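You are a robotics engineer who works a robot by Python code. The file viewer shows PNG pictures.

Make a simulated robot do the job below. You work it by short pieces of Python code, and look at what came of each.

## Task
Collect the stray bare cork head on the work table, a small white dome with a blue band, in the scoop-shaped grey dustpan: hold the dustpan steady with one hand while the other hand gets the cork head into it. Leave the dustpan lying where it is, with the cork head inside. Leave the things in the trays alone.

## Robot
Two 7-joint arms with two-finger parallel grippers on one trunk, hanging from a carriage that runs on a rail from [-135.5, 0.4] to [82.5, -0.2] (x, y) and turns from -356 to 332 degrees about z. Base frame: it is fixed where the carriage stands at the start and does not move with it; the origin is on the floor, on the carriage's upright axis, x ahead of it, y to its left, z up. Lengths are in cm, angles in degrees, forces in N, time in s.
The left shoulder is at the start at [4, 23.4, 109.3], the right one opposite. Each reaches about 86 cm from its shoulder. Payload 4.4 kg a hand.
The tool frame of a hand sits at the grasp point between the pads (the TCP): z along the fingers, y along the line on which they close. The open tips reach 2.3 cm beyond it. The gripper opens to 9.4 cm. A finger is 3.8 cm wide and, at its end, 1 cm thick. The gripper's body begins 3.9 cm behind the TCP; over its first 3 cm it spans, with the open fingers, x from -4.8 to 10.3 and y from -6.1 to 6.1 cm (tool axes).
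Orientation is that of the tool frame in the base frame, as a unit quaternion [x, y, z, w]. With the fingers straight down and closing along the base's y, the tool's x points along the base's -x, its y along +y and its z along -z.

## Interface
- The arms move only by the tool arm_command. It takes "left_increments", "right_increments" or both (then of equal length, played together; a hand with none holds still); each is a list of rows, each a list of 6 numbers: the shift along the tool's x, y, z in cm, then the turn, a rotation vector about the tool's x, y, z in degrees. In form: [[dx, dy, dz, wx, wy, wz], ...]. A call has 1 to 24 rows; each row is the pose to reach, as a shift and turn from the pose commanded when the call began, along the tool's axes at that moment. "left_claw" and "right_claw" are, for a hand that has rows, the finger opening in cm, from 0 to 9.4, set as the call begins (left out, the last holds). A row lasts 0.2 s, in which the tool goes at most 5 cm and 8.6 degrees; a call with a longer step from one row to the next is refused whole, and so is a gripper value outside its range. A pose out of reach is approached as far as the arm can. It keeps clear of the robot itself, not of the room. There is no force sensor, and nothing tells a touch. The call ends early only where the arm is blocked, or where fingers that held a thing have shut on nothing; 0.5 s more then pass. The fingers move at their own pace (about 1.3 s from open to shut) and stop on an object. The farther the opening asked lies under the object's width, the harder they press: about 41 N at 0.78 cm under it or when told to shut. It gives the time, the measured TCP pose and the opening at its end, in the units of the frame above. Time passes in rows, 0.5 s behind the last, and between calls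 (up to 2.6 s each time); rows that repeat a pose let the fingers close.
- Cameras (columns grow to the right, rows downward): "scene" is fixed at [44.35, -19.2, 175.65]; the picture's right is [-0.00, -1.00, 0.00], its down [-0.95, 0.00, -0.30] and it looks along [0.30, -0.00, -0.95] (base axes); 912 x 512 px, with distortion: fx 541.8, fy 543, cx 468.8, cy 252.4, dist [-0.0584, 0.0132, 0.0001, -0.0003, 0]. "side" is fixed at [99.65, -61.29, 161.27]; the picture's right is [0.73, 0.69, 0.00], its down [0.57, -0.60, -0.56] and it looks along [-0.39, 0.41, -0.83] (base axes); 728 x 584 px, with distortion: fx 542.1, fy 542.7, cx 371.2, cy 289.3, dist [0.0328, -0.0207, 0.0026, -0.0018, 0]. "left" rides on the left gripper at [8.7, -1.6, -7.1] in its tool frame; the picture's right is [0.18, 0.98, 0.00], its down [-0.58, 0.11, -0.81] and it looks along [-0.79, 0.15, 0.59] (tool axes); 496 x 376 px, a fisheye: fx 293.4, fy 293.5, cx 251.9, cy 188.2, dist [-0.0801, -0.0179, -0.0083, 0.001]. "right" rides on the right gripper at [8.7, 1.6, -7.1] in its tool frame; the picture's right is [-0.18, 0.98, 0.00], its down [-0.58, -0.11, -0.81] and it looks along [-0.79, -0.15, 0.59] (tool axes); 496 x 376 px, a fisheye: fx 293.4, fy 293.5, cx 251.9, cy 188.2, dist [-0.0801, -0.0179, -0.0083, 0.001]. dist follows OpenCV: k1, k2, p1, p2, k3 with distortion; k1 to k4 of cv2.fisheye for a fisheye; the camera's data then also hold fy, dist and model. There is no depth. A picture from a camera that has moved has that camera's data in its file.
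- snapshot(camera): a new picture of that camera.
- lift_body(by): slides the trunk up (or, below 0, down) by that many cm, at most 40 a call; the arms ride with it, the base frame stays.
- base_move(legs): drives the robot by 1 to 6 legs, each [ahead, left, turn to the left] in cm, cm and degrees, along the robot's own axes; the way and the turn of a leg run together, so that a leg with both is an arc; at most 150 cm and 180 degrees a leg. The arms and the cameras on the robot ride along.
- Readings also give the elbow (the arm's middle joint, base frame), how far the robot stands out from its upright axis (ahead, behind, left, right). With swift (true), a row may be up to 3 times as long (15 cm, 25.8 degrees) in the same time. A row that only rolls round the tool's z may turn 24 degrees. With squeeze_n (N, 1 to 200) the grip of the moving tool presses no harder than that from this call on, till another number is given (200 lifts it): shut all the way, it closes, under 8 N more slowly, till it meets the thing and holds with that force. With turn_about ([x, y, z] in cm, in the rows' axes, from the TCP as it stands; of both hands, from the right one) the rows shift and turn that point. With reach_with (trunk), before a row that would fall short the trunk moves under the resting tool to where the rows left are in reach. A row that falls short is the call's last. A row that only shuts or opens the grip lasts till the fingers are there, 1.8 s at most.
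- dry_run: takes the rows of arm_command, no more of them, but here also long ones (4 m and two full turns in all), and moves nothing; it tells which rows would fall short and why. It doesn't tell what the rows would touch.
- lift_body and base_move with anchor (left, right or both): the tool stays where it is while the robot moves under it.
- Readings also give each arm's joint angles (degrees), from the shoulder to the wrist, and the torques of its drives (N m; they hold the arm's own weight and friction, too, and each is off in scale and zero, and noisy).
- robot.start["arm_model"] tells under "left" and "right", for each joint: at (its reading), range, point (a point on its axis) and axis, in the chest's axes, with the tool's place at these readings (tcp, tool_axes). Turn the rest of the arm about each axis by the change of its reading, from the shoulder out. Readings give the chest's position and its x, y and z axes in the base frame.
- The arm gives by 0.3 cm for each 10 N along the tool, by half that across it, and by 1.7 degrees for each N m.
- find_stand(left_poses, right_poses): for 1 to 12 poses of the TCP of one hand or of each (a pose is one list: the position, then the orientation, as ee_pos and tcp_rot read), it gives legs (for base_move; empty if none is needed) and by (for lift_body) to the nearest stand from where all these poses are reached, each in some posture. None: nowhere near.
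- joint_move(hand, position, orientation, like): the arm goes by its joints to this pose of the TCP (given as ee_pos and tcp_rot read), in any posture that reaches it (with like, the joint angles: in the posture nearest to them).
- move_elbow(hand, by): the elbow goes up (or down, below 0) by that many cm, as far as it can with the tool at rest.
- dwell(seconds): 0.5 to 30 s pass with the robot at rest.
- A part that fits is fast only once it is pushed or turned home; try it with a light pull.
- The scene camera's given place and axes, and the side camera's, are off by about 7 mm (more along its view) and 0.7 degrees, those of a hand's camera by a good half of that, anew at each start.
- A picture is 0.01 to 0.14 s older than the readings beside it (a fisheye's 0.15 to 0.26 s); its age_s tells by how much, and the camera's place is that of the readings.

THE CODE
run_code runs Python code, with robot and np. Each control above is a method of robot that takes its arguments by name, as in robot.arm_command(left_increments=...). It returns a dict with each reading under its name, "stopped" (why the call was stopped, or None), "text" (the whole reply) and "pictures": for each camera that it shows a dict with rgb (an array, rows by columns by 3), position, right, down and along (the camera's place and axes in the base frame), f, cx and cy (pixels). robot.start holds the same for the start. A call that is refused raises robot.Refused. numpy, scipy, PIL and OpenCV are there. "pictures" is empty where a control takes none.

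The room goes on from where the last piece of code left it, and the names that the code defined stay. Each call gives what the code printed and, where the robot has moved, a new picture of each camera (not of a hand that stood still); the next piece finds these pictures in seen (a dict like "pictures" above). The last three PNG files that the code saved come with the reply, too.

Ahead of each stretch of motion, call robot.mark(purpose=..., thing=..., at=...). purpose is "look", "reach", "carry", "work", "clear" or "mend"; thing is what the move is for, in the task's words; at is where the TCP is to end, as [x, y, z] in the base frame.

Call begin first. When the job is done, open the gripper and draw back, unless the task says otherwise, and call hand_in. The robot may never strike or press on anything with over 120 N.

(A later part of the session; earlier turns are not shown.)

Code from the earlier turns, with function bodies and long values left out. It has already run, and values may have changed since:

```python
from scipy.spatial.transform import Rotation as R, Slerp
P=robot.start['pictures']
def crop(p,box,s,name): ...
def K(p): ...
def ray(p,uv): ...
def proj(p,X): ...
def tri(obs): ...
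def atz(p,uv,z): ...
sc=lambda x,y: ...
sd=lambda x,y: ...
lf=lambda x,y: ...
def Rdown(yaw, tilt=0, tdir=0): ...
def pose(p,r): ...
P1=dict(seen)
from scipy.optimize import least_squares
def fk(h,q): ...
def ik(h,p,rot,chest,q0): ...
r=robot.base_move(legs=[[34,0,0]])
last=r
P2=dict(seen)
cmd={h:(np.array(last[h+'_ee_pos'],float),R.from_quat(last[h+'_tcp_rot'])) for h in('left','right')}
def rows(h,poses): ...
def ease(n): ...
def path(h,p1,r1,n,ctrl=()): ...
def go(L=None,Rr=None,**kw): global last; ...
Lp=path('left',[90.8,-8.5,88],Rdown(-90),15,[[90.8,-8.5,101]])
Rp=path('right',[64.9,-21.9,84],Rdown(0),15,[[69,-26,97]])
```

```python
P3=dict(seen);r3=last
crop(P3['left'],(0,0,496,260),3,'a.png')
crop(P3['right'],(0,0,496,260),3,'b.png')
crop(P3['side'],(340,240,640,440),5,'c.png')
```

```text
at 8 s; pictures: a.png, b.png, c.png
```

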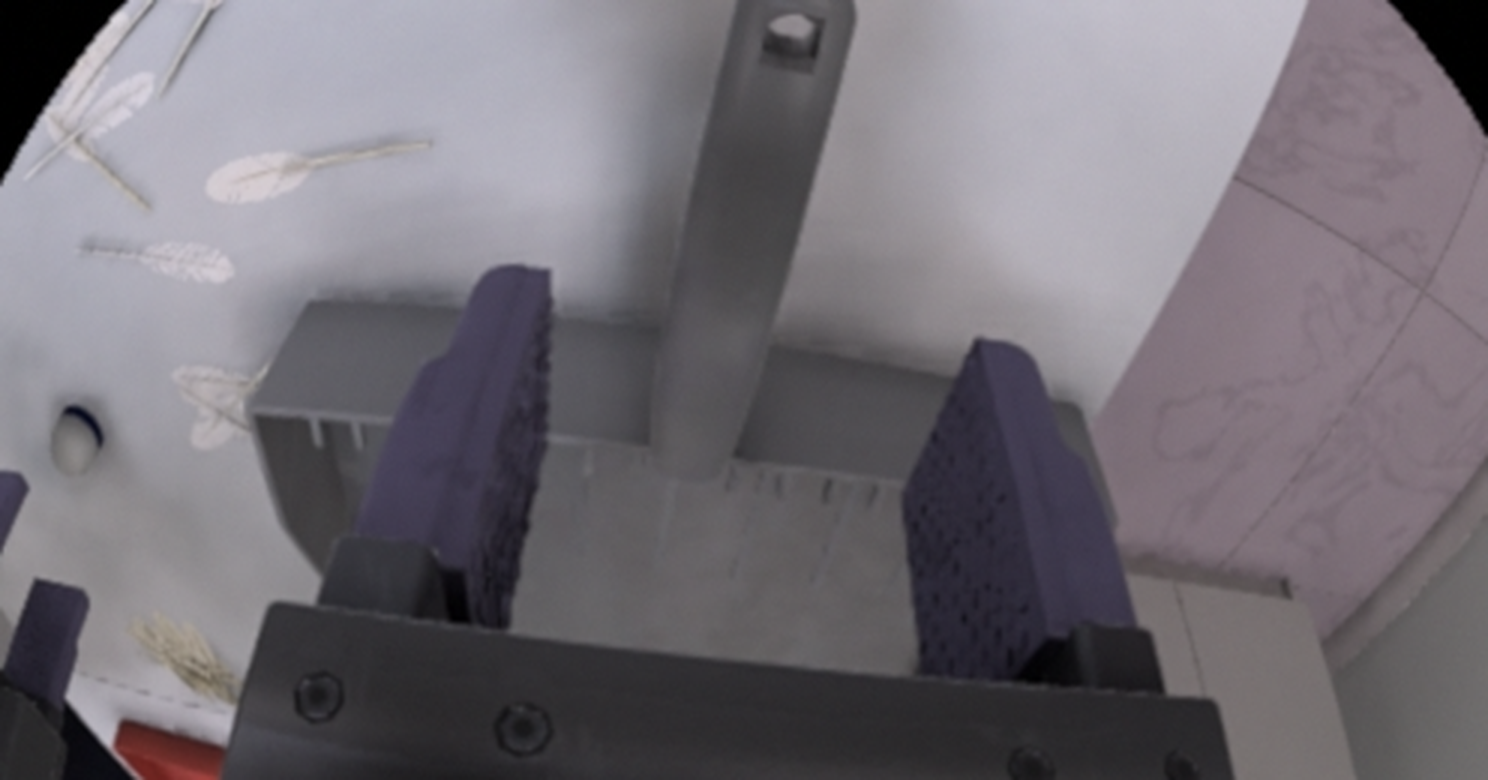

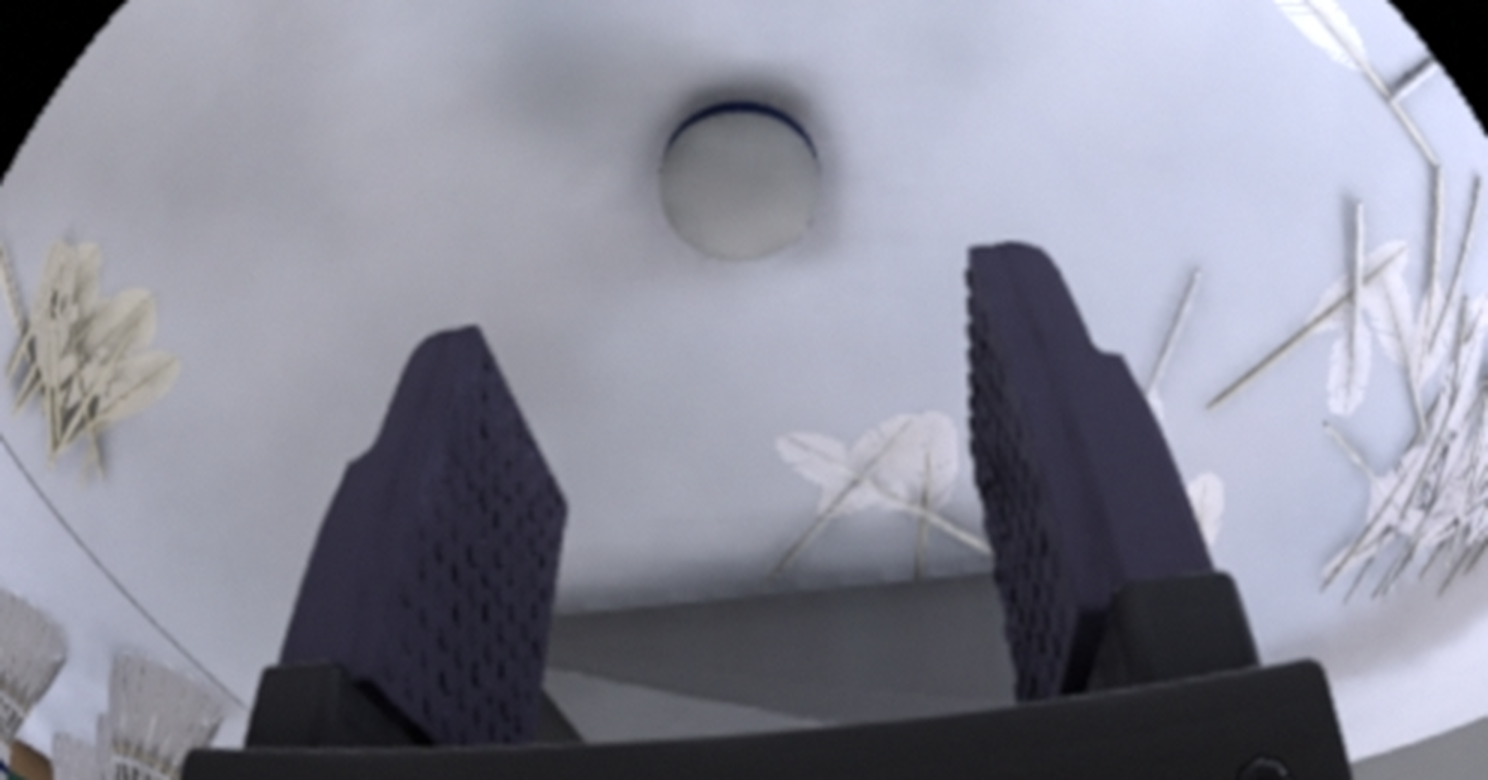

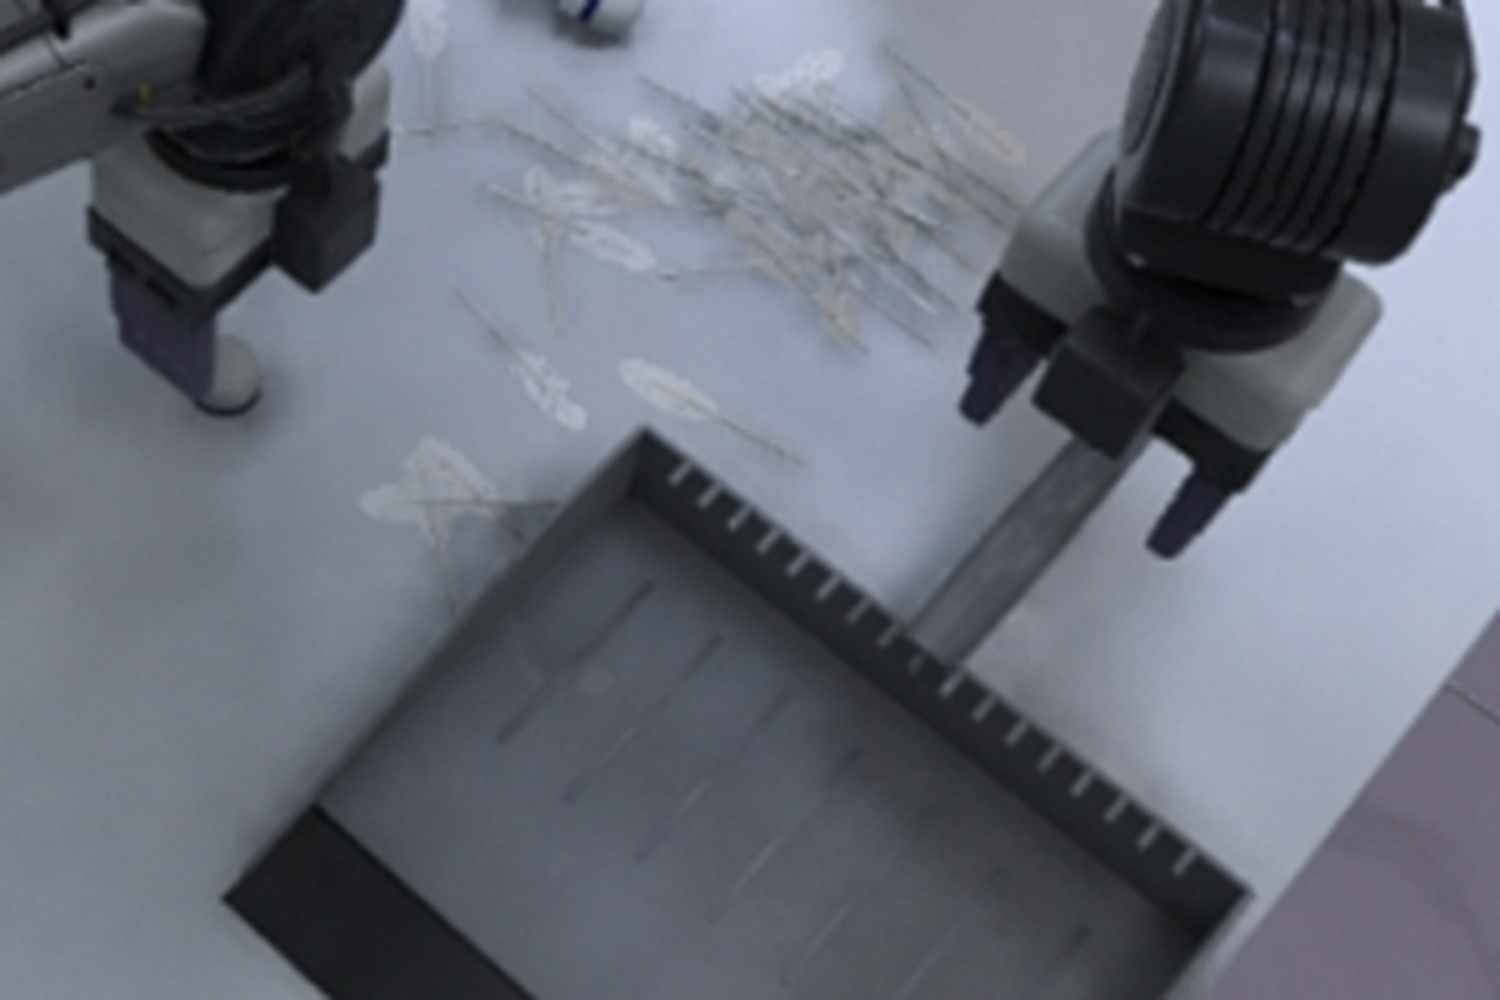

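```python
l3=lambda x,y:('left',P3['left'],(x/3-.5,y/3-.5))
r3_=lambda x,y:('right',P3['right'],(x/3-.5,y/3-.5))
s3=lambda x,y:('side',P3['side'],(340+x/5-.5,240+y/5-.5))
SC=lambda x,y:('scene',)+sc(x,y)
SD=lambda x,y:('side',)+sd(x,y)
L0=lambda x,y:('left',)+lf(x,y)
R0=lambda x,y:('right',P['right'],(200+x/4-.5,60+y/4-.5))
O={'A':[l3(432,144),s3(803,463),SC(367,520)],
'B':[l3(82,248),r3_(1198,270),s3(456,290),SC(422,812)],
'C':[l3(151,209),r3_(1208,408),s3(558,335),SC(400,724)],
'D':[l3(27,179),r3_(1359,201),s3(478,182),SC(330,862),L0(663,262)],
'E':[r3_(776,441),s3(358,505),SC(630,735),l3(196,445),L0(383,370)],
'cork':[r3_(740,182),l3(75,447),SC(623,878),SD(157,400),L0(366,247),('right',P1['right'],(345.5,95.5)),('left',P1['left'],(113.5,37))],
'hole':[l3(791,42),SC(240,319),SD(792,431),L0(737,752),('left',P2['left'],(203.5,8)),('right',P2['right'],(439,76))],
'backnear':[l3(247,408),SC(479,568),SD(451,438)],
'backfar':[SC(487,114),SD(877,765)],
'lipnear':[SC(923,603),SD(156,768),L0(196,467),R0(327,502),('right',P2['right'],(251,4.5)),('right',P1['right'],(278.5,149)),('left',P1['left'],(67,89.5))],
'lipfar':[SC(901,165),SD(571,1156),('right',P2['right'],(270.5,115))],
'root':[SC(482,334),SD(655,594),l3(694,452)],
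'rib':[SC(704,541),SD(349,659)],'rib2':[SC(531,541),SD(457,548)],
'lipin':[SC(833,590),SD(222,705)],
}
cams=['scene','side','left','right'];names=list(O)
def adj(p,c):
    M=np.stack([p['right'],p['down'],p['along']],1);q=dict(p)
    M2=M@R.from_rotvec(np.radians(c[3:])).as_matrix()
    q['position']=p['position']+M@c[:3];q['right'],q['down'],q['along']=M2.T;return q
def tipw(h,v): return np.array(r3[h+'_ee_pos'])+R.from_quat(r3[h+'_tcp_rot']).apply(v)
tips=[('left',[1,-3],l3(550,269)),('left',[1,3],l3(977,338)),('left',[-1,3],l3(903,495)),('right',[1,-3],r3_(477,325)),('right',[-1,-3],r3_(567,505)),('right',[1,3],r3_(970,247))]
for h,v,o in tips: print(h,v,np.round(o[2],1),proj(o[1],tipw(h,[1.9*v[0],v[1],2.3])).round(1))
def solve(usetips):
    def f(x):
        C=x[:24].reshape(4,6);X=x[24:-2].reshape(-1,3);e=[]
        for n,Xi in zip(names,X):
            for c,p,uv in O[n]: e+=list((proj(adj(p,C[cams.index(c)]),Xi)[0]-uv)/(0.6 if c in('scene','side') else 1.0))
        if usetips:
            for h,v,(c,p,uv) in tips: e+=list((proj(adj(p,C[cams.index(c)]),tipw(h,[x[-2]*v[0],v[1],x[-1]]))[0]-uv)/1.5)
        for i in range(4): e+=list(C[i]/(np.array([.4,.4,.7,.45,.45,.45])*(1 if i<2 else .55)))
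        e+=[(x[-2]-1.9)/.3,(x[-1]-2.3)/.05]
        return np.array(e)
    x0=np.r_[np.zeros(24),np.concatenate([tri([o[1:] for o in O[n]])[0] for n in names]),1.9,2.3]
    s=least_squares(f,x0,loss='soft_l1')
    cov=np.sqrt(np.diag(np.linalg.inv(s.jac.T@s.jac)))
    print('cost',s.cost,np.abs(s.fun).max(),s.x[-2:]);print(s.x[:24].reshape(4,6).round(2))
    for n,X,c in zip(names,s.x[24:-2].reshape(-1,3),cov[24:-2].reshape(-1,3)): print(n,X.round(2),c.round(2))
    return dict(zip(cams,s.x[:24].reshape(4,6)))
C0=solve(False);CC=solve(True)
pl=adj(P3['left'],CC['left'])
for z in (79,79.5,80):
    print(z,[ (atz(pl,l3(*a)[2],z)[:2],atz(pl,l3(*b)[2],z)[:2]) for a,b in [((715,80),(840,90)),((690,200),(806,215)),((660,350),(766,360))]])
pr=adj(P3['right'],CC['right'])
print(np.degrees(np.arccos(ray(pr,r3_(659,182)[2])[1]@ray(pr,r3_(821,182)[2])[1])),pr['position'])
```

```text
left [1, -3] [182.8  89.2] [[187.9  90.2]]
left [1, 3] [325.2 112.2] [[332.3 112.6]]
left [-1, 3] [300.5 164.5] [[304.9 168.8]]
right [1, -3] [158.5 107.8] [[171.9 109.9]]
right [-1, -3] [188.5 167.8] [[199.3 166.6]]
right [1, 3] [322.8  81.8] [[316.7  87.4]]
cost 22.786114531700363 3.0273666963675643 [1.9 2.3]
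[[-0.18  0.02  0.25  0.19 -0.2  -0.22]
 [-0.17 -0.05 -1.21  0.4  -0.43 -0.23]
 [ 0.06  0.11 -0.81 -0.04 -0.01 -0.14]
 [ 0.12 -0.17  1.17  0.12  0.34 -0.  ]]
A [82.39 -9.46 75.88] [0.14 0.13 0.31]
B [ 67.88 -12.38  75.69] [0.13 0.12 0.27]
C [ 72.14 -11.3   75.76] [0.13 0.12 0.27]
D [65.36 -8.26 76.19] [0.14 0.13 0.27]
E [ 71.57 -22.27  76.09] [0.13 0.12 0.27]
cork [ 64.43 -21.82  76.68] [0.14 0.11 0.28]
hole [90.39 -3.74 81.69] [0.12 0.13 0.3 ]
backnear [ 78.19 -15.06  80.62] [0.13 0.13 0.27]
backfar [102.38 -15.27  80.46] [0.17 0.19 0.37]
lipnear [ 78.11 -36.46  76.01] [0.16 0.15 0.31]
lipfar [102.2  -36.67  75.95] [0.19 0.18 0.41]
root [ 90.41 -15.14  80.44] [0.12 0.13 0.28]
rib [ 81.2  -25.95  76.28] [0.14 0.15 0.35]
rib2 [ 81.25 -17.49  76.22] [0.14 0.15 0.35]
lipin [ 78.47 -32.14  76.78] [0.16 0.16 0.36]
cost 28.472128536402423 3.8252073496930223 [1.81176857 2.29959983]
[[-0.14  0.01  0.45  0.26 -0.14 -0.09]
 [-0.16 -0.03 -1.13  0.29 -0.4  -0.1 ]
 [ 0.31  0.19 -0.39  0.03 -0.49 -0.12]
 [ 0.09 -0.21  1.47  0.07  0.29  0.03]]
A [82.58 -9.65 75.85] [0.12 0.11 0.19]
B [ 68.05 -12.52  75.6 ] [0.1  0.09 0.14]
C [ 72.31 -11.45  75.67] [0.1  0.09 0.13]
D [65.55 -8.39 76.07] [0.11 0.1  0.14]
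E [ 71.71 -22.38  75.99] [0.1  0.08 0.14]
cork [ 64.59 -21.9   76.6 ] [0.1  0.06 0.15]
hole [90.59 -3.98 81.69] [0.08 0.11 0.18]
backnear [ 78.35 -15.22  80.55] [0.11 0.1  0.15]
backfar [102.51 -15.48  80.43] [0.15 0.17 0.28]
lipnear [ 78.22 -36.58  75.96] [0.13 0.12 0.2 ]
lipfar [102.28 -36.84  75.94] [0.17 0.15 0.32]
root [ 90.54 -15.31  80.39] [0.08 0.11 0.15]
rib [ 81.33 -26.09  76.23] [0.12 0.12 0.26]
rib2 [ 81.4  -17.64  76.16] [0.11 0.13 0.26]
lipin [ 78.58 -32.27  76.73] [0.13 0.13 0.28]
79 [(array([89.55, -6.02]), array([91.99, -5.76])), (array([89.49, -9.  ]), array([91.98, -8.93])), (array([ 89.36, -13.35]), array([ 91.93, -13.21]))]
79.5 [(array([89.54, -5.82]), array([91.91, -5.58])), (array([89.49, -8.72]), array([91.9 , -8.65])), (array([ 89.36, -12.94]), array([ 91.86, -12.8 ]))]
80 [(array([89.54, -5.63]), array([91.83, -5.39])), (array([89.49, -8.43]), array([91.83, -8.37])), (array([ 89.36, -12.52]), array([ 91.78, -12.39]))]
10.381084121192188 [ 57.39397506 -20.33633738  90.23277437]
at 8 s; pictures: none, as the robot has not moved
```

```python
robot.mark(purpose='reach',thing='grey dustpan (left hand) and cork head (right hand)',at=[90.65,-8.3,80.5])
go(path('left',[90.65,-8.3,80.5],Rdown(-90.6),5),path('right',[64.6,-21.9,78.25],Rdown(0),5))
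```

```text
stopped None
clock: 9.2
left_ee_pos: [90.75, -8.29, 80.5]
left_tcp_rot: [0.709, 0.706, 0.0, -0.004]
left_gripper_width: 6.01
left_joint angles: [68.9, -5.4, -95.3, 51.4, 75.2, -74.9, -30.9]
left_joint torques: [23.37, -3.69, 7.66, 2.24, -0.29, -0.23, 0.03]
left_elbow: [72.43, 16.85, 106.11]
right_ee_pos: [64.61, -21.92, 78.33]
right_tcp_rot: [0.001, 1.0, -0.001, 0.001]
right_gripper_width: 5.99
right_joint angles: [37.8, 54.4, -79.5, 128.1, 46.4, -82.9, 74.2]
right_joint torques: [11.13, 4.79, 4.43, 3.57, 0.0, 0.07, -0.05]
right_elbow: [53.77, -52.11, 100.83]
left joints allow a turn about the tool's z of: [140.0, -210.0]
right joints allow a turn about the tool's z of: [150.0, -280.0]
trunk travel left (down, up): [-33.3, 43.7]
robot x, y, heading: [34.12, -0.27, 0.1]
stands out: [62.0, 9.4, 29.7, 59.2]
chest position: [34.06, -0.18, 119.69]
chest axes: [[1.0, 0.0057, 0.0], [-0.0057, 1.0, 0.0], [0.0, 0.0, 1.0]]
at 9 s; pictures: scene, right, left, side
```

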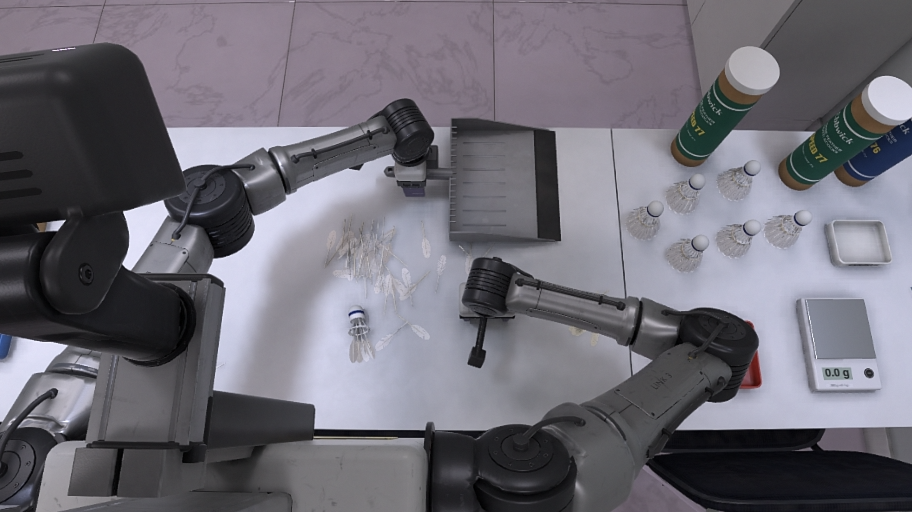

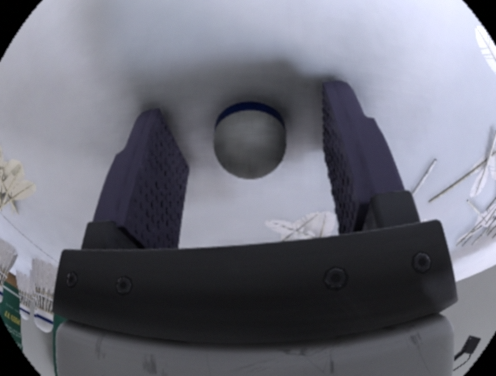

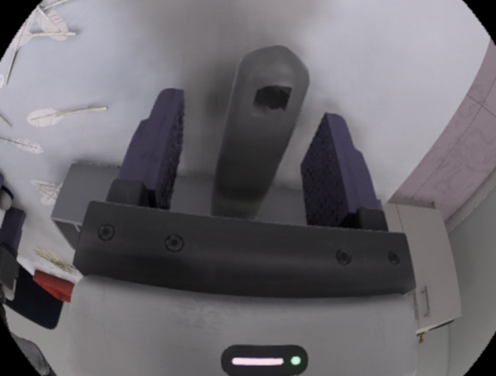

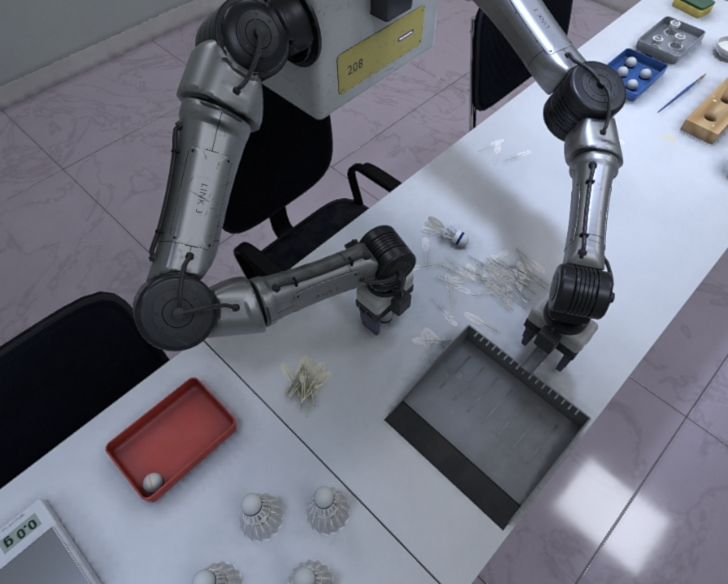

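```python
P4=dict(seen)
pr4=adj(P4['right'],CC['right'])
print(tri([(pr,r3_(740,182)[2]),(pr4,(249.7,143))]), np.degrees(np.arccos(ray(pr4,(213.5,143))[1]@ray(pr4,(286,143))[1])))
print('band',tri([(pr,r3_(740,106)[2]),(pr4,(248,105))]))
robot.mark(purpose='reach',thing='grey dustpan',at=[90.65,-8.3,80.5])
go(L=[cmd['left']],left_claw=0,squeeze_n=20)
crop(P4['right'],(120,30,380,240),4,'a.png')
```

```text
(array([ 64.55, -21.85,  76.65]), [np.float64(0.03), np.float64(0.03)]) 14.146331212612255
band (array([ 63.36, -21.66,  75.86]), [np.float64(0.0), np.float64(0.0)])
stopped None
clock: 11.3
left_ee_pos: [90.76, -8.27, 80.52]
left_tcp_rot: [0.712, 0.702, -0.002, -0.002]
left_gripper_width: 2.21
left_joint angles: [68.9, -5.4, -95.2, 51.4, 75.3, -75.0, -31.3]
left_joint torques: [23.48, -3.92, 7.78, 1.49, -0.35, -0.34, -0.05]
left_elbow: [72.17, 17.19, 106.13]
right_ee_pos: [64.6, -21.92, 78.36]
right_tcp_rot: [0.001, 1.0, -0.001, 0.001]
right_gripper_width: 5.99
right_joint angles: [37.9, 54.4, -79.5, 128.2, 46.5, -82.9, 74.2]
right_joint torques: [11.39, 5.1, 4.97, 3.58, 0.0, 0.08, -0.04]
right_elbow: [53.77, -52.11, 100.83]
left joints allow a turn about the tool's z of: [140.0, -210.0]
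trunk travel left (down, up): [-33.3, 43.7]
robot x, y, heading: [34.12, -0.27, 0.1]
stands out: [62.1, 9.4, 29.7, 59.2]
chest position: [34.06, -0.19, 119.69]
chest axes: [[1.0, 0.0057, 0.0], [-0.0057, 1.0, 0.0], [0.0, 0.0, 1.0]]
at 11 s; pictures: scene, left, side, a.png
```

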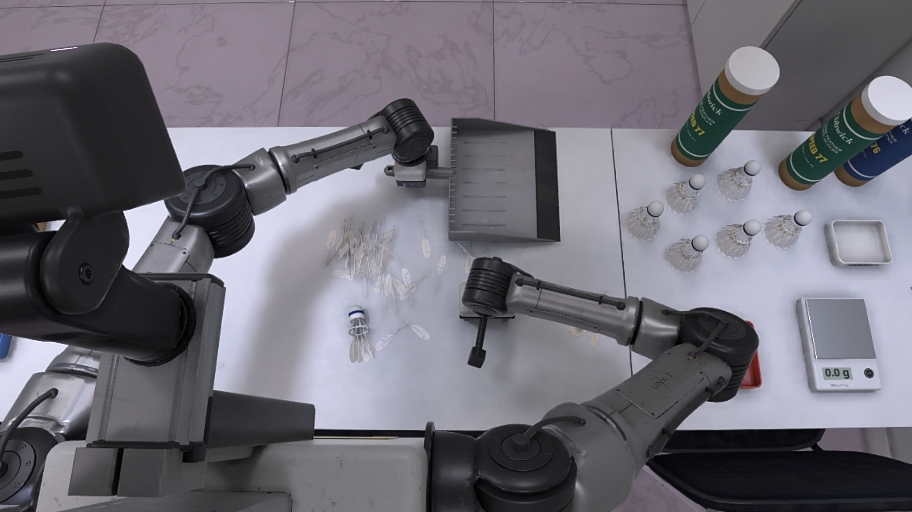

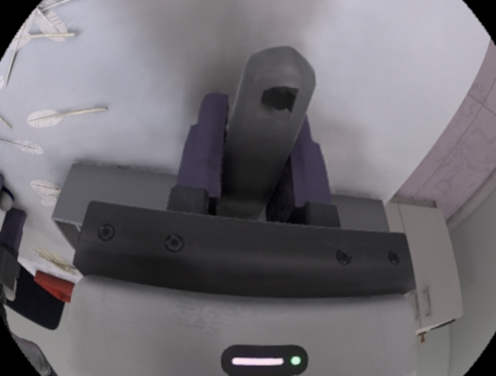

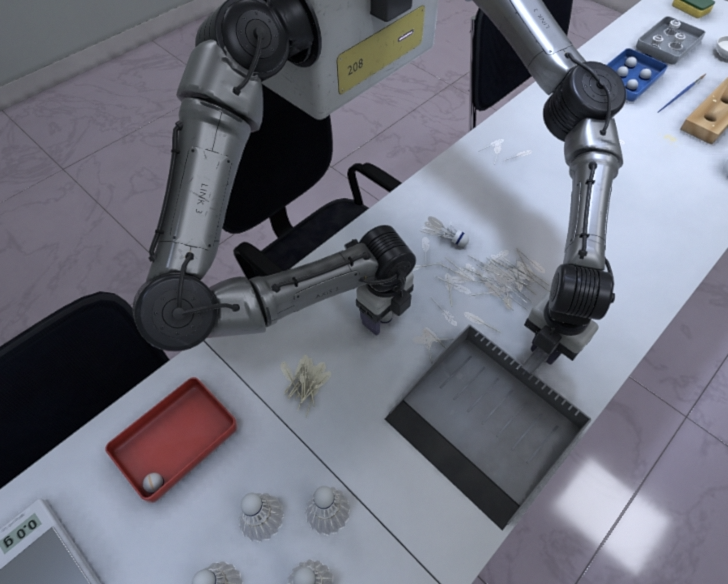

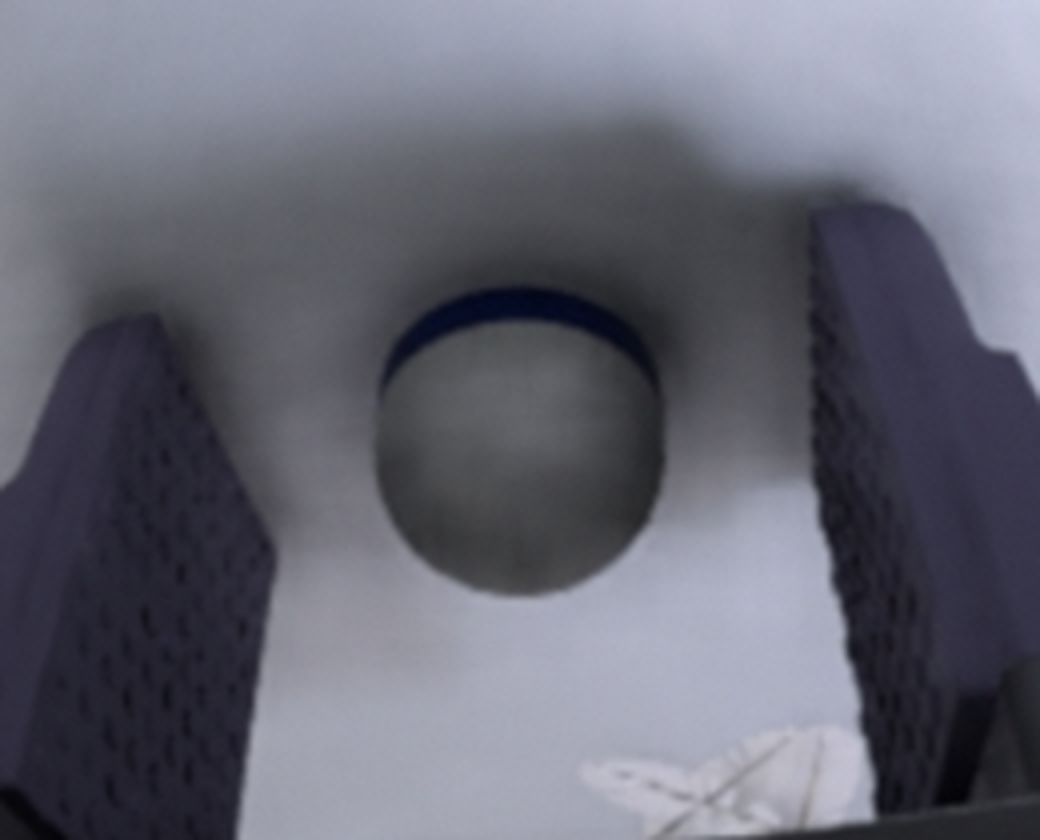

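```python
robot.mark(purpose='reach',thing='cork head',at=[64.6,-21.9,78.25])
go(Rr=[cmd['right']],right_claw=0,squeeze_n=10)
```

```text
stopped None
clock: 14.4
left_ee_pos: [90.76, -8.27, 80.52]
left_tcp_rot: [0.712, 0.702, -0.002, -0.002]
left_gripper_width: 2.21
left_joint angles: [68.9, -5.4, -95.2, 51.4, 75.3, -75.0, -31.3]
left_joint torques: [23.62, -3.37, 7.84, 0.79, -0.19, -0.28, -0.16]
left_elbow: [72.17, 17.19, 106.13]
right_ee_pos: [64.64, -21.95, 78.36]
right_tcp_rot: [0.001, 1.0, -0.001, 0.001]
right_gripper_width: 2.73
right_joint angles: [37.9, 54.4, -79.5, 128.1, 46.5, -82.9, 74.2]
right_joint torques: [11.14, 5.3, 4.73, 3.2, 0.01, 0.05, 0.01]
right_elbow: [53.77, -52.11, 100.83]
right joints allow a turn about the tool's z of: [150.0, -280.0]
trunk travel left (down, up): [-33.3, 43.7]
robot x, y, heading: [34.12, -0.27, 0.1]
stands out: [62.1, 9.4, 29.7, 59.2]
chest position: [34.06, -0.19, 119.69]
chest axes: [[1.0, 0.0057, 0.0], [-0.0057, 1.0, 0.0], [0.0, 0.0, 1.0]]
at 14 s; pictures: scene, right, side
```

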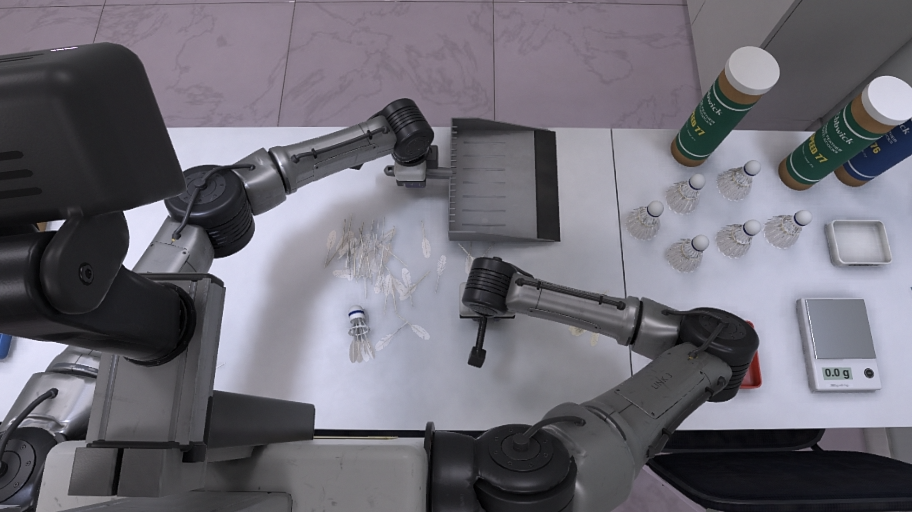

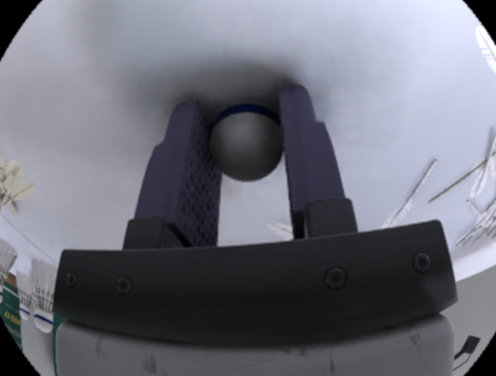

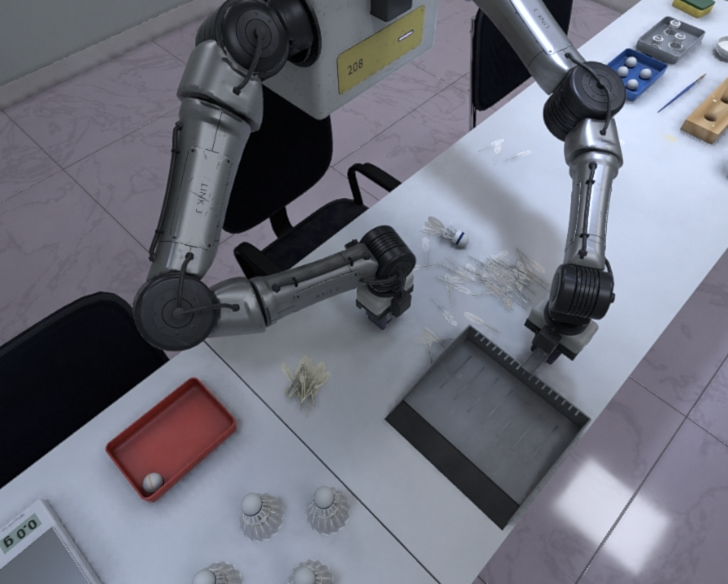

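```python
P5=dict(seen)
def crop2(p,box,s,name,lo,hi):
    a=np.clip((p['rgb'].astype(float)-lo)/(hi-lo)*255,0,255).astype(np.uint8)
    crop({'rgb':a},box,s,name)
crop2(P5['scene'],(440,110,570,250),8,'a.png',20,160)
crop2(P5['side'],(380,320,600,535),5,'b.png',15,130)
Cp=path('right',[88.9,-24,80.5],Rdown(0),13,[[64.6,-21.9,89],[77,-23,90],[88.9,-24,89]])
print(np.array([p for p,_ in Cp]).round(1))
print(robot.dry_run(right_increments=rows('right',Cp))['text'])
```

```text
[[ 64.7 -21.9  79.8]
 [ 65.2 -22.   81.8]
 [ 66.5 -22.1  84. ]
 [ 68.6 -22.2  85.9]
 [ 71.5 -22.5  87.3]
 [ 75.  -22.8  88. ]
 [ 78.7 -23.1  88.1]
 [ 82.2 -23.4  87.6]
 [ 85.  -23.7  86.5]
 [ 87.1 -23.8  85. ]
 [ 88.3 -23.9  83.3]
 [ 88.8 -24.   81.7]
 [ 88.9 -24.   80.5]]
every row is in reach
at 15 s; pictures: scene, side, a.png, b.png
```

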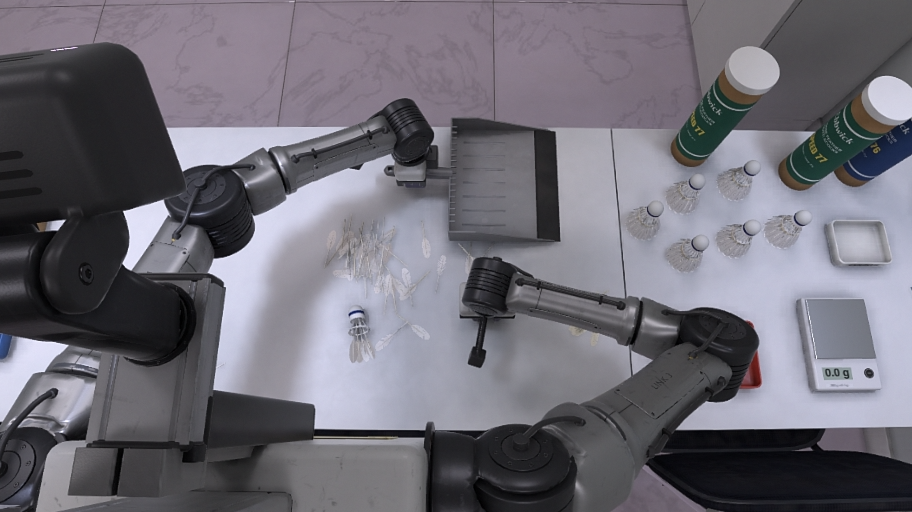

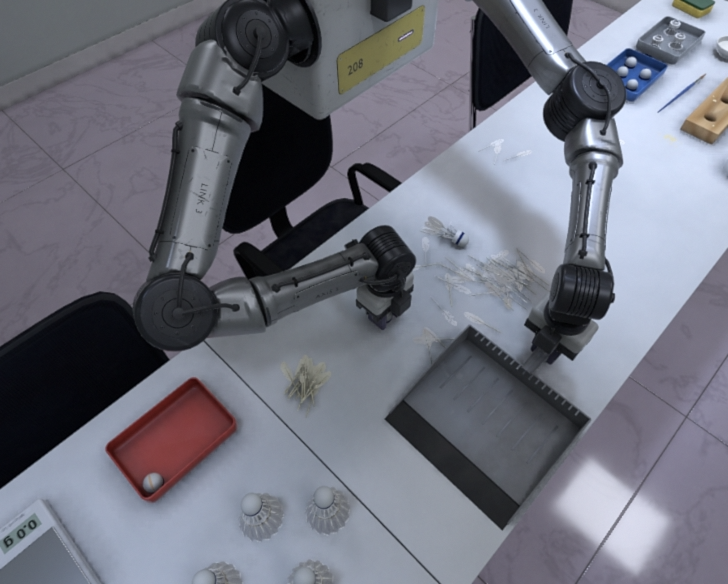

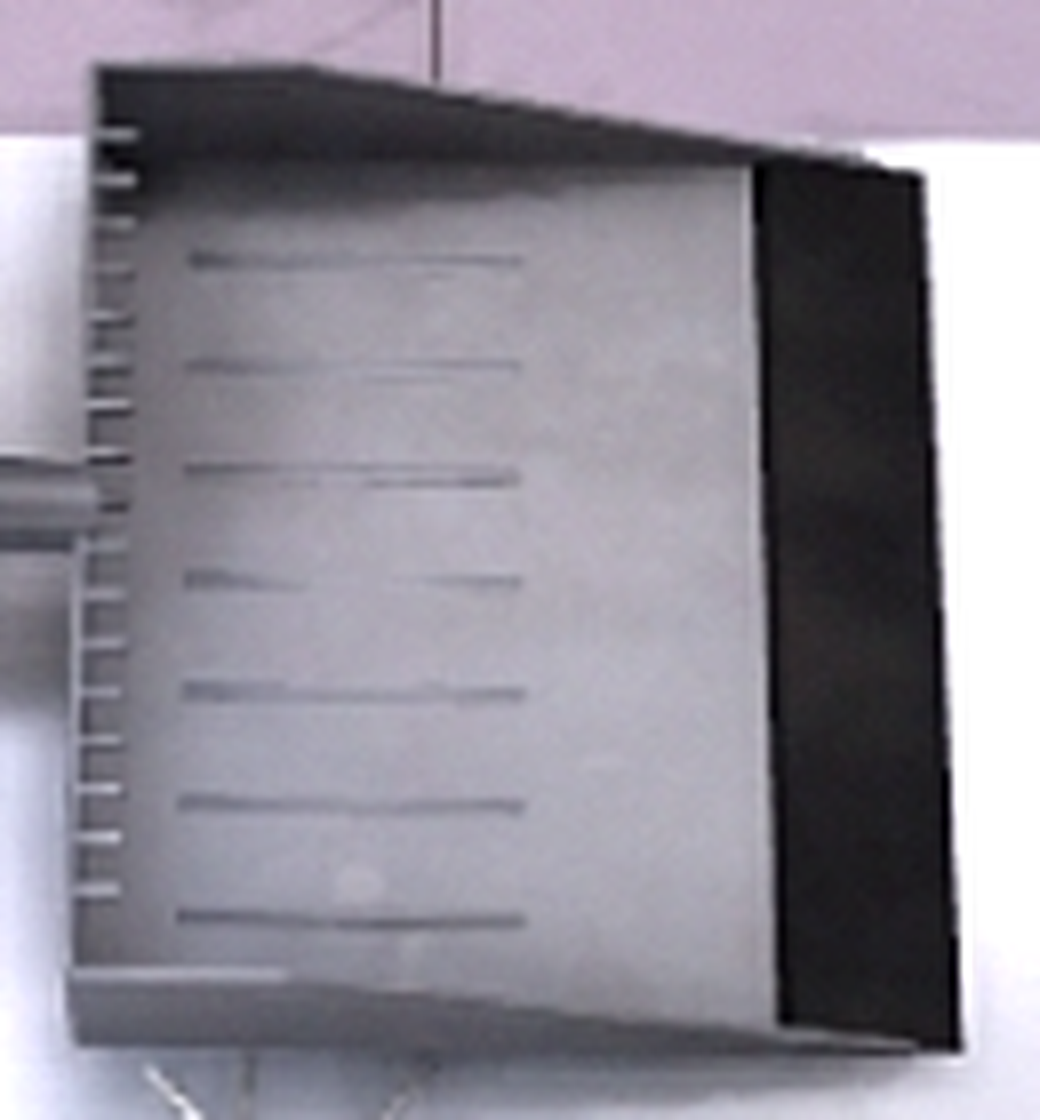

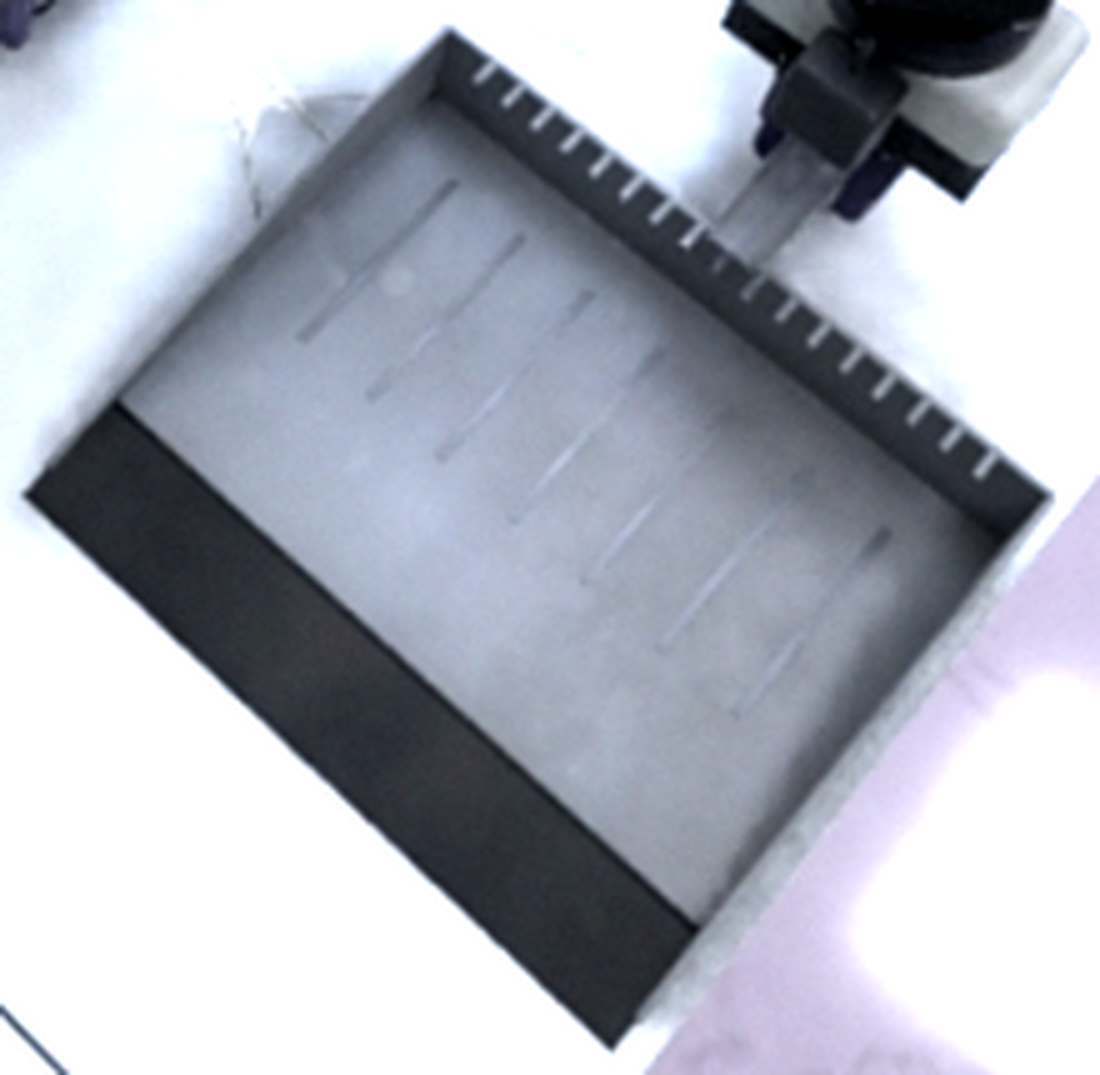

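```python
ps=adj(P5['scene'],CC['scene']);pd=adj(P5['side'],CC['side'])
for a,b in [((360,880),(398,280)),((525,920),(301,340)),((177,915),(456,181)),((524,806),(370,400)),((179,802),(522,236)),((525,694),(440,460)),((180,690),(591,291)),((523,582),(512,522)),((603,762),(358,461)),((522,262),(735,714)),((189,259),(888,530))]:
    print(tri([(ps,(440+a[0]/8-.5,110+a[1]/8-.5)),(pd,(380+b[0]/5-.5,320+b[1]/5-.5))]))
for n in 'ABCDE':
    print(n,tri([(adj(p,CC[c]),uv) for c,p,uv in O[n] if c in('scene','side')]))
```

```text
(array([ 82.39, -22.01,  76.36]), [np.float64(0.0), np.float64(0.0)])
(array([ 81.37, -26.02,  76.29]), [np.float64(0.0), np.float64(0.0)])
(array([ 81.49, -17.56,  76.33]), [np.float64(0.02), np.float64(0.02)])
(array([ 84.4 , -26.06,  76.17]), [np.float64(0.01), np.float64(0.01)])
(array([ 84.47, -17.62,  76.23]), [np.float64(0.03), np.float64(0.03)])
(array([ 87.4 , -26.14,  76.18]), [np.float64(0.04), np.float64(0.04)])
(array([ 87.45, -17.64,  76.21]), [np.float64(0.04), np.float64(0.04)])
(array([ 90.42, -26.17,  76.17]), [np.float64(0.02), np.float64(0.02)])
(array([ 85.5 , -28.05,  76.29]), [np.float64(0.01), np.float64(0.01)])
(array([ 99.26, -26.38,  76.37]), [np.float64(0.03), np.float64(0.03)])
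(array([ 99.47, -17.85,  76.17]), [np.float64(0.04), np.float64(0.04)])
A (array([82.43, -9.75, 76.03]), [np.float64(0.16), np.float64(0.16)])
B (array([ 68.07, -12.52,  75.48]), [np.float64(0.02), np.float64(0.02)])
C (array([ 72.28, -11.46,  75.64]), [np.float64(0.04), np.float64(0.04)])
D (array([65.58, -8.29, 75.95]), [np.float64(0.03), np.float64(0.03)])
E (array([ 71.68, -22.37,  75.91]), [np.float64(0.02), np.float64(0.02)])
at 15 s; pictures: none, as the robot has not moved
```

```python
robot.mark(purpose='carry',thing='cork head',at=[88.9,-23.5,78.95])
Cp=path('right',[88.9,-23.5,79.7],Rdown(0),14,[[64.6,-21.9,89],[77,-23,89],[88.9,-23.5,89]])+[(np.array([88.9,-23.5,z]),Rdown(0)) for z in (79.2,78.95)]
go(Rr=Cp)
```

```text
stopped None
clock: 18.1
left_ee_pos: [90.76, -8.26, 80.52]
left_tcp_rot: [0.712, 0.702, -0.002, -0.002]
left_gripper_width: 2.21
left_joint angles: [69.0, -5.3, -95.1, 51.6, 75.4, -75.2, -31.3]
left_joint torques: [23.96, -3.83, 7.64, 1.69, -0.39, -0.23, -0.02]
left_elbow: [72.2, 16.97, 106.12]
right_ee_pos: [89.0, -23.53, 79.0]
right_tcp_rot: [0.001, 1.0, -0.001, 0.001]
right_gripper_width: 2.73
right_joint angles: [54.1, 37.7, -73.2, 83.8, 62.8, -80.9, 44.5]
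right_joint torques: [19.96, 2.43, 7.49, 1.75, -0.05, 0.23, 0.0]
right_elbow: [64.34, -43.98, 101.87]
right joints allow a turn about the tool's z of: [190.0, -220.0]
trunk travel left (down, up): [-33.3, 43.7]
robot x, y, heading: [34.12, -0.27, 0.1]
stands out: [62.1, 9.4, 29.7, 51.9]
chest position: [33.88, -0.12, 119.5]
chest axes: [[1.0, 0.0057, 0.0], [-0.0057, 1.0, 0.0], [0.0, 0.0, 1.0]]
at 18 s; pictures: scene, right, side
```

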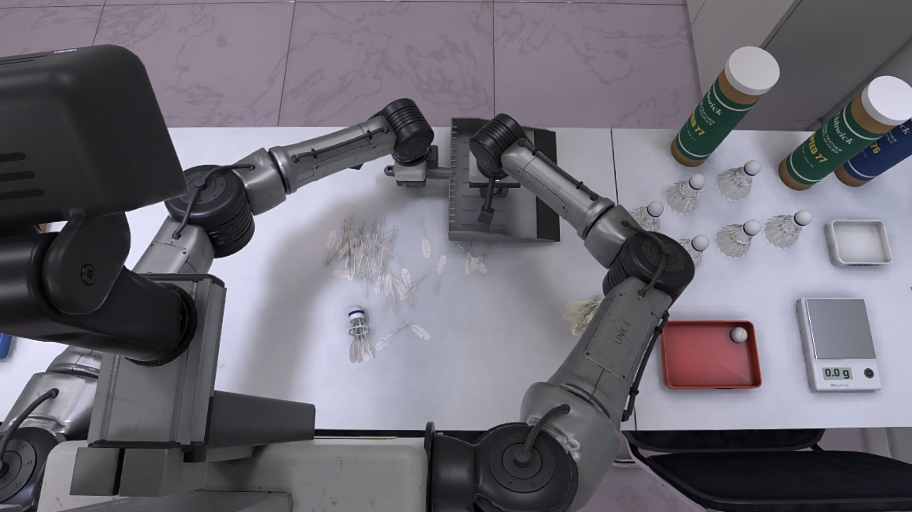

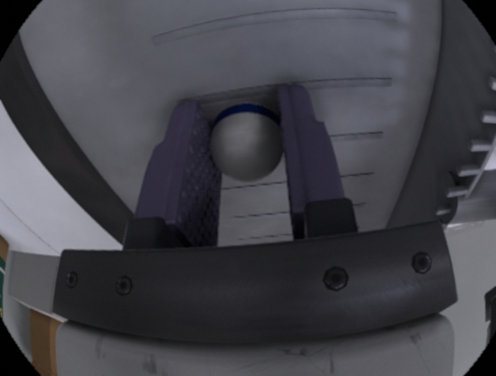

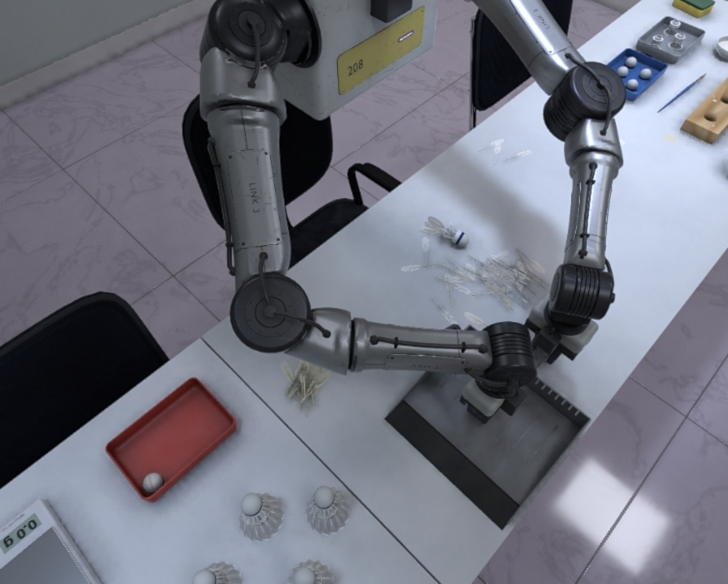

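```python
P6=dict(seen);p6=adj(P6['right'],CC['right'])
for z in (75.6,75.9,76.2):
    print(z,[atz(p6,u,z)[:2] for u in [(152,39),(397,15),(392,81),(383,134),(373,173)]])
crop2(P6['right'],(130,0,420,240),4,'a.png',10,140)
```

```text
75.6 [array([ 84.53, -26.09]), array([ 84.68, -17.18]), array([ 87.85, -17.25]), array([ 90.95, -17.32]), array([ 93.93, -17.45])]
75.9 [array([ 84.43, -25.96]), array([ 84.58, -17.33]), array([ 87.64, -17.4 ]), array([ 90.65, -17.47]), array([ 93.53, -17.59])]
76.2 [array([ 84.33, -25.83]), array([ 84.47, -17.48]), array([ 87.44, -17.55]), array([ 90.34, -17.61]), array([ 93.13, -17.73])]
at 18 s; pictures: a.png
```

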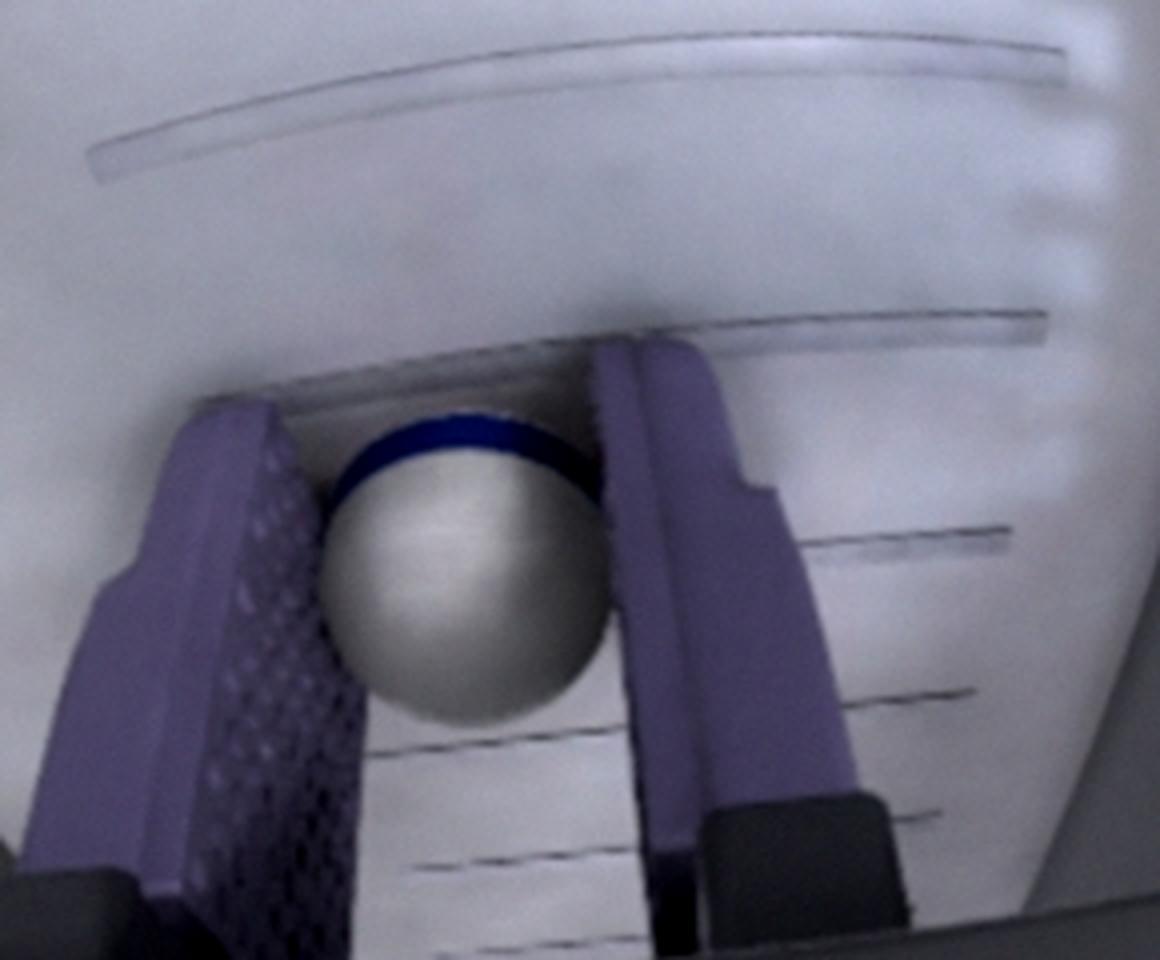

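```python
robot.mark(purpose='clear',thing='cork head',at=[76,-31,97])
go(Rr=[cmd['right']],right_claw=5.0)
go(Rr=path('right',[76,-31,97],Rdown(0),9,[[88.9,-23.5,86],[88.9,-23.5,94]]))
```

```text
stopped None
clock: 19.2
left_ee_pos: [90.76, -8.26, 80.52]
left_tcp_rot: [0.712, 0.702, -0.002, -0.002]
left_gripper_width: 2.21
left_joint angles: [69.0, -5.3, -95.1, 51.6, 75.4, -75.2, -31.3]
left_joint torques: [23.88, -4.11, 8.57, 0.79, -0.29, -0.33, -0.09]
left_elbow: [72.2, 16.97, 106.12]
right_ee_pos: [89.0, -23.55, 79.0]
right_tcp_rot: [0.001, 1.0, -0.001, 0.001]
right_gripper_width: 4.98
right_joint angles: [54.1, 37.7, -73.2, 83.8, 62.8, -80.9, 44.6]
right_joint torques: [20.28, 2.14, 6.77, 1.51, 0.01, 0.01, -0.09]
right_elbow: [64.34, -43.98, 101.87]
right joints allow a turn about the tool's z of: [190.0, -220.0]
trunk travel left (down, up): [-33.3, 43.7]
robot x, y, heading: [34.12, -0.27, 0.1]
stands out: [62.1, 9.4, 29.7, 51.9]
chest position: [33.88, -0.12, 119.5]
chest axes: [[1.0, 0.0057, 0.0], [-0.0057, 1.0, 0.0], [0.0, 0.0, 1.0]]
stopped None
clock: 21.5
left_ee_pos: [90.75, -8.26, 80.52]
left_tcp_rot: [0.711, 0.703, -0.001, -0.004]
left_gripper_width: 2.21
left_joint angles: [69.0, -5.4, -95.2, 51.4, 75.4, -75.1, -31.4]
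left_joint torques: [22.81, -4.06, 7.98, 1.21, -0.21, -0.26, -0.03]
left_elbow: [72.49, 16.95, 106.16]
right_ee_pos: [76.0, -31.02, 97.1]
right_tcp_rot: [0.001, 1.0, -0.001, 0.002]
right_gripper_width: 4.98
right_joint angles: [58.6, 64.3, -63.7, 122.9, 77.5, -95.0, 55.4]
right_joint torques: [14.37, 4.31, 7.35, 0.33, 0.09, 0.07, -0.05]
right_elbow: [54.84, -55.88, 110.94]
right joints allow a turn about the tool's z of: [120.0, -220.0]
trunk travel left (down, up): [-33.3, 43.7]
robot x, y, heading: [34.12, -0.27, 0.1]
stands out: [62.1, 9.4, 29.7, 63.7]
chest position: [33.92, -0.19, 119.54]
chest axes: [[1.0, 0.0058, 0.0], [-0.0058, 1.0, 0.0001], [0.0, -0.0001, 1.0]]
at 22 s; pictures: scene, right, side
```

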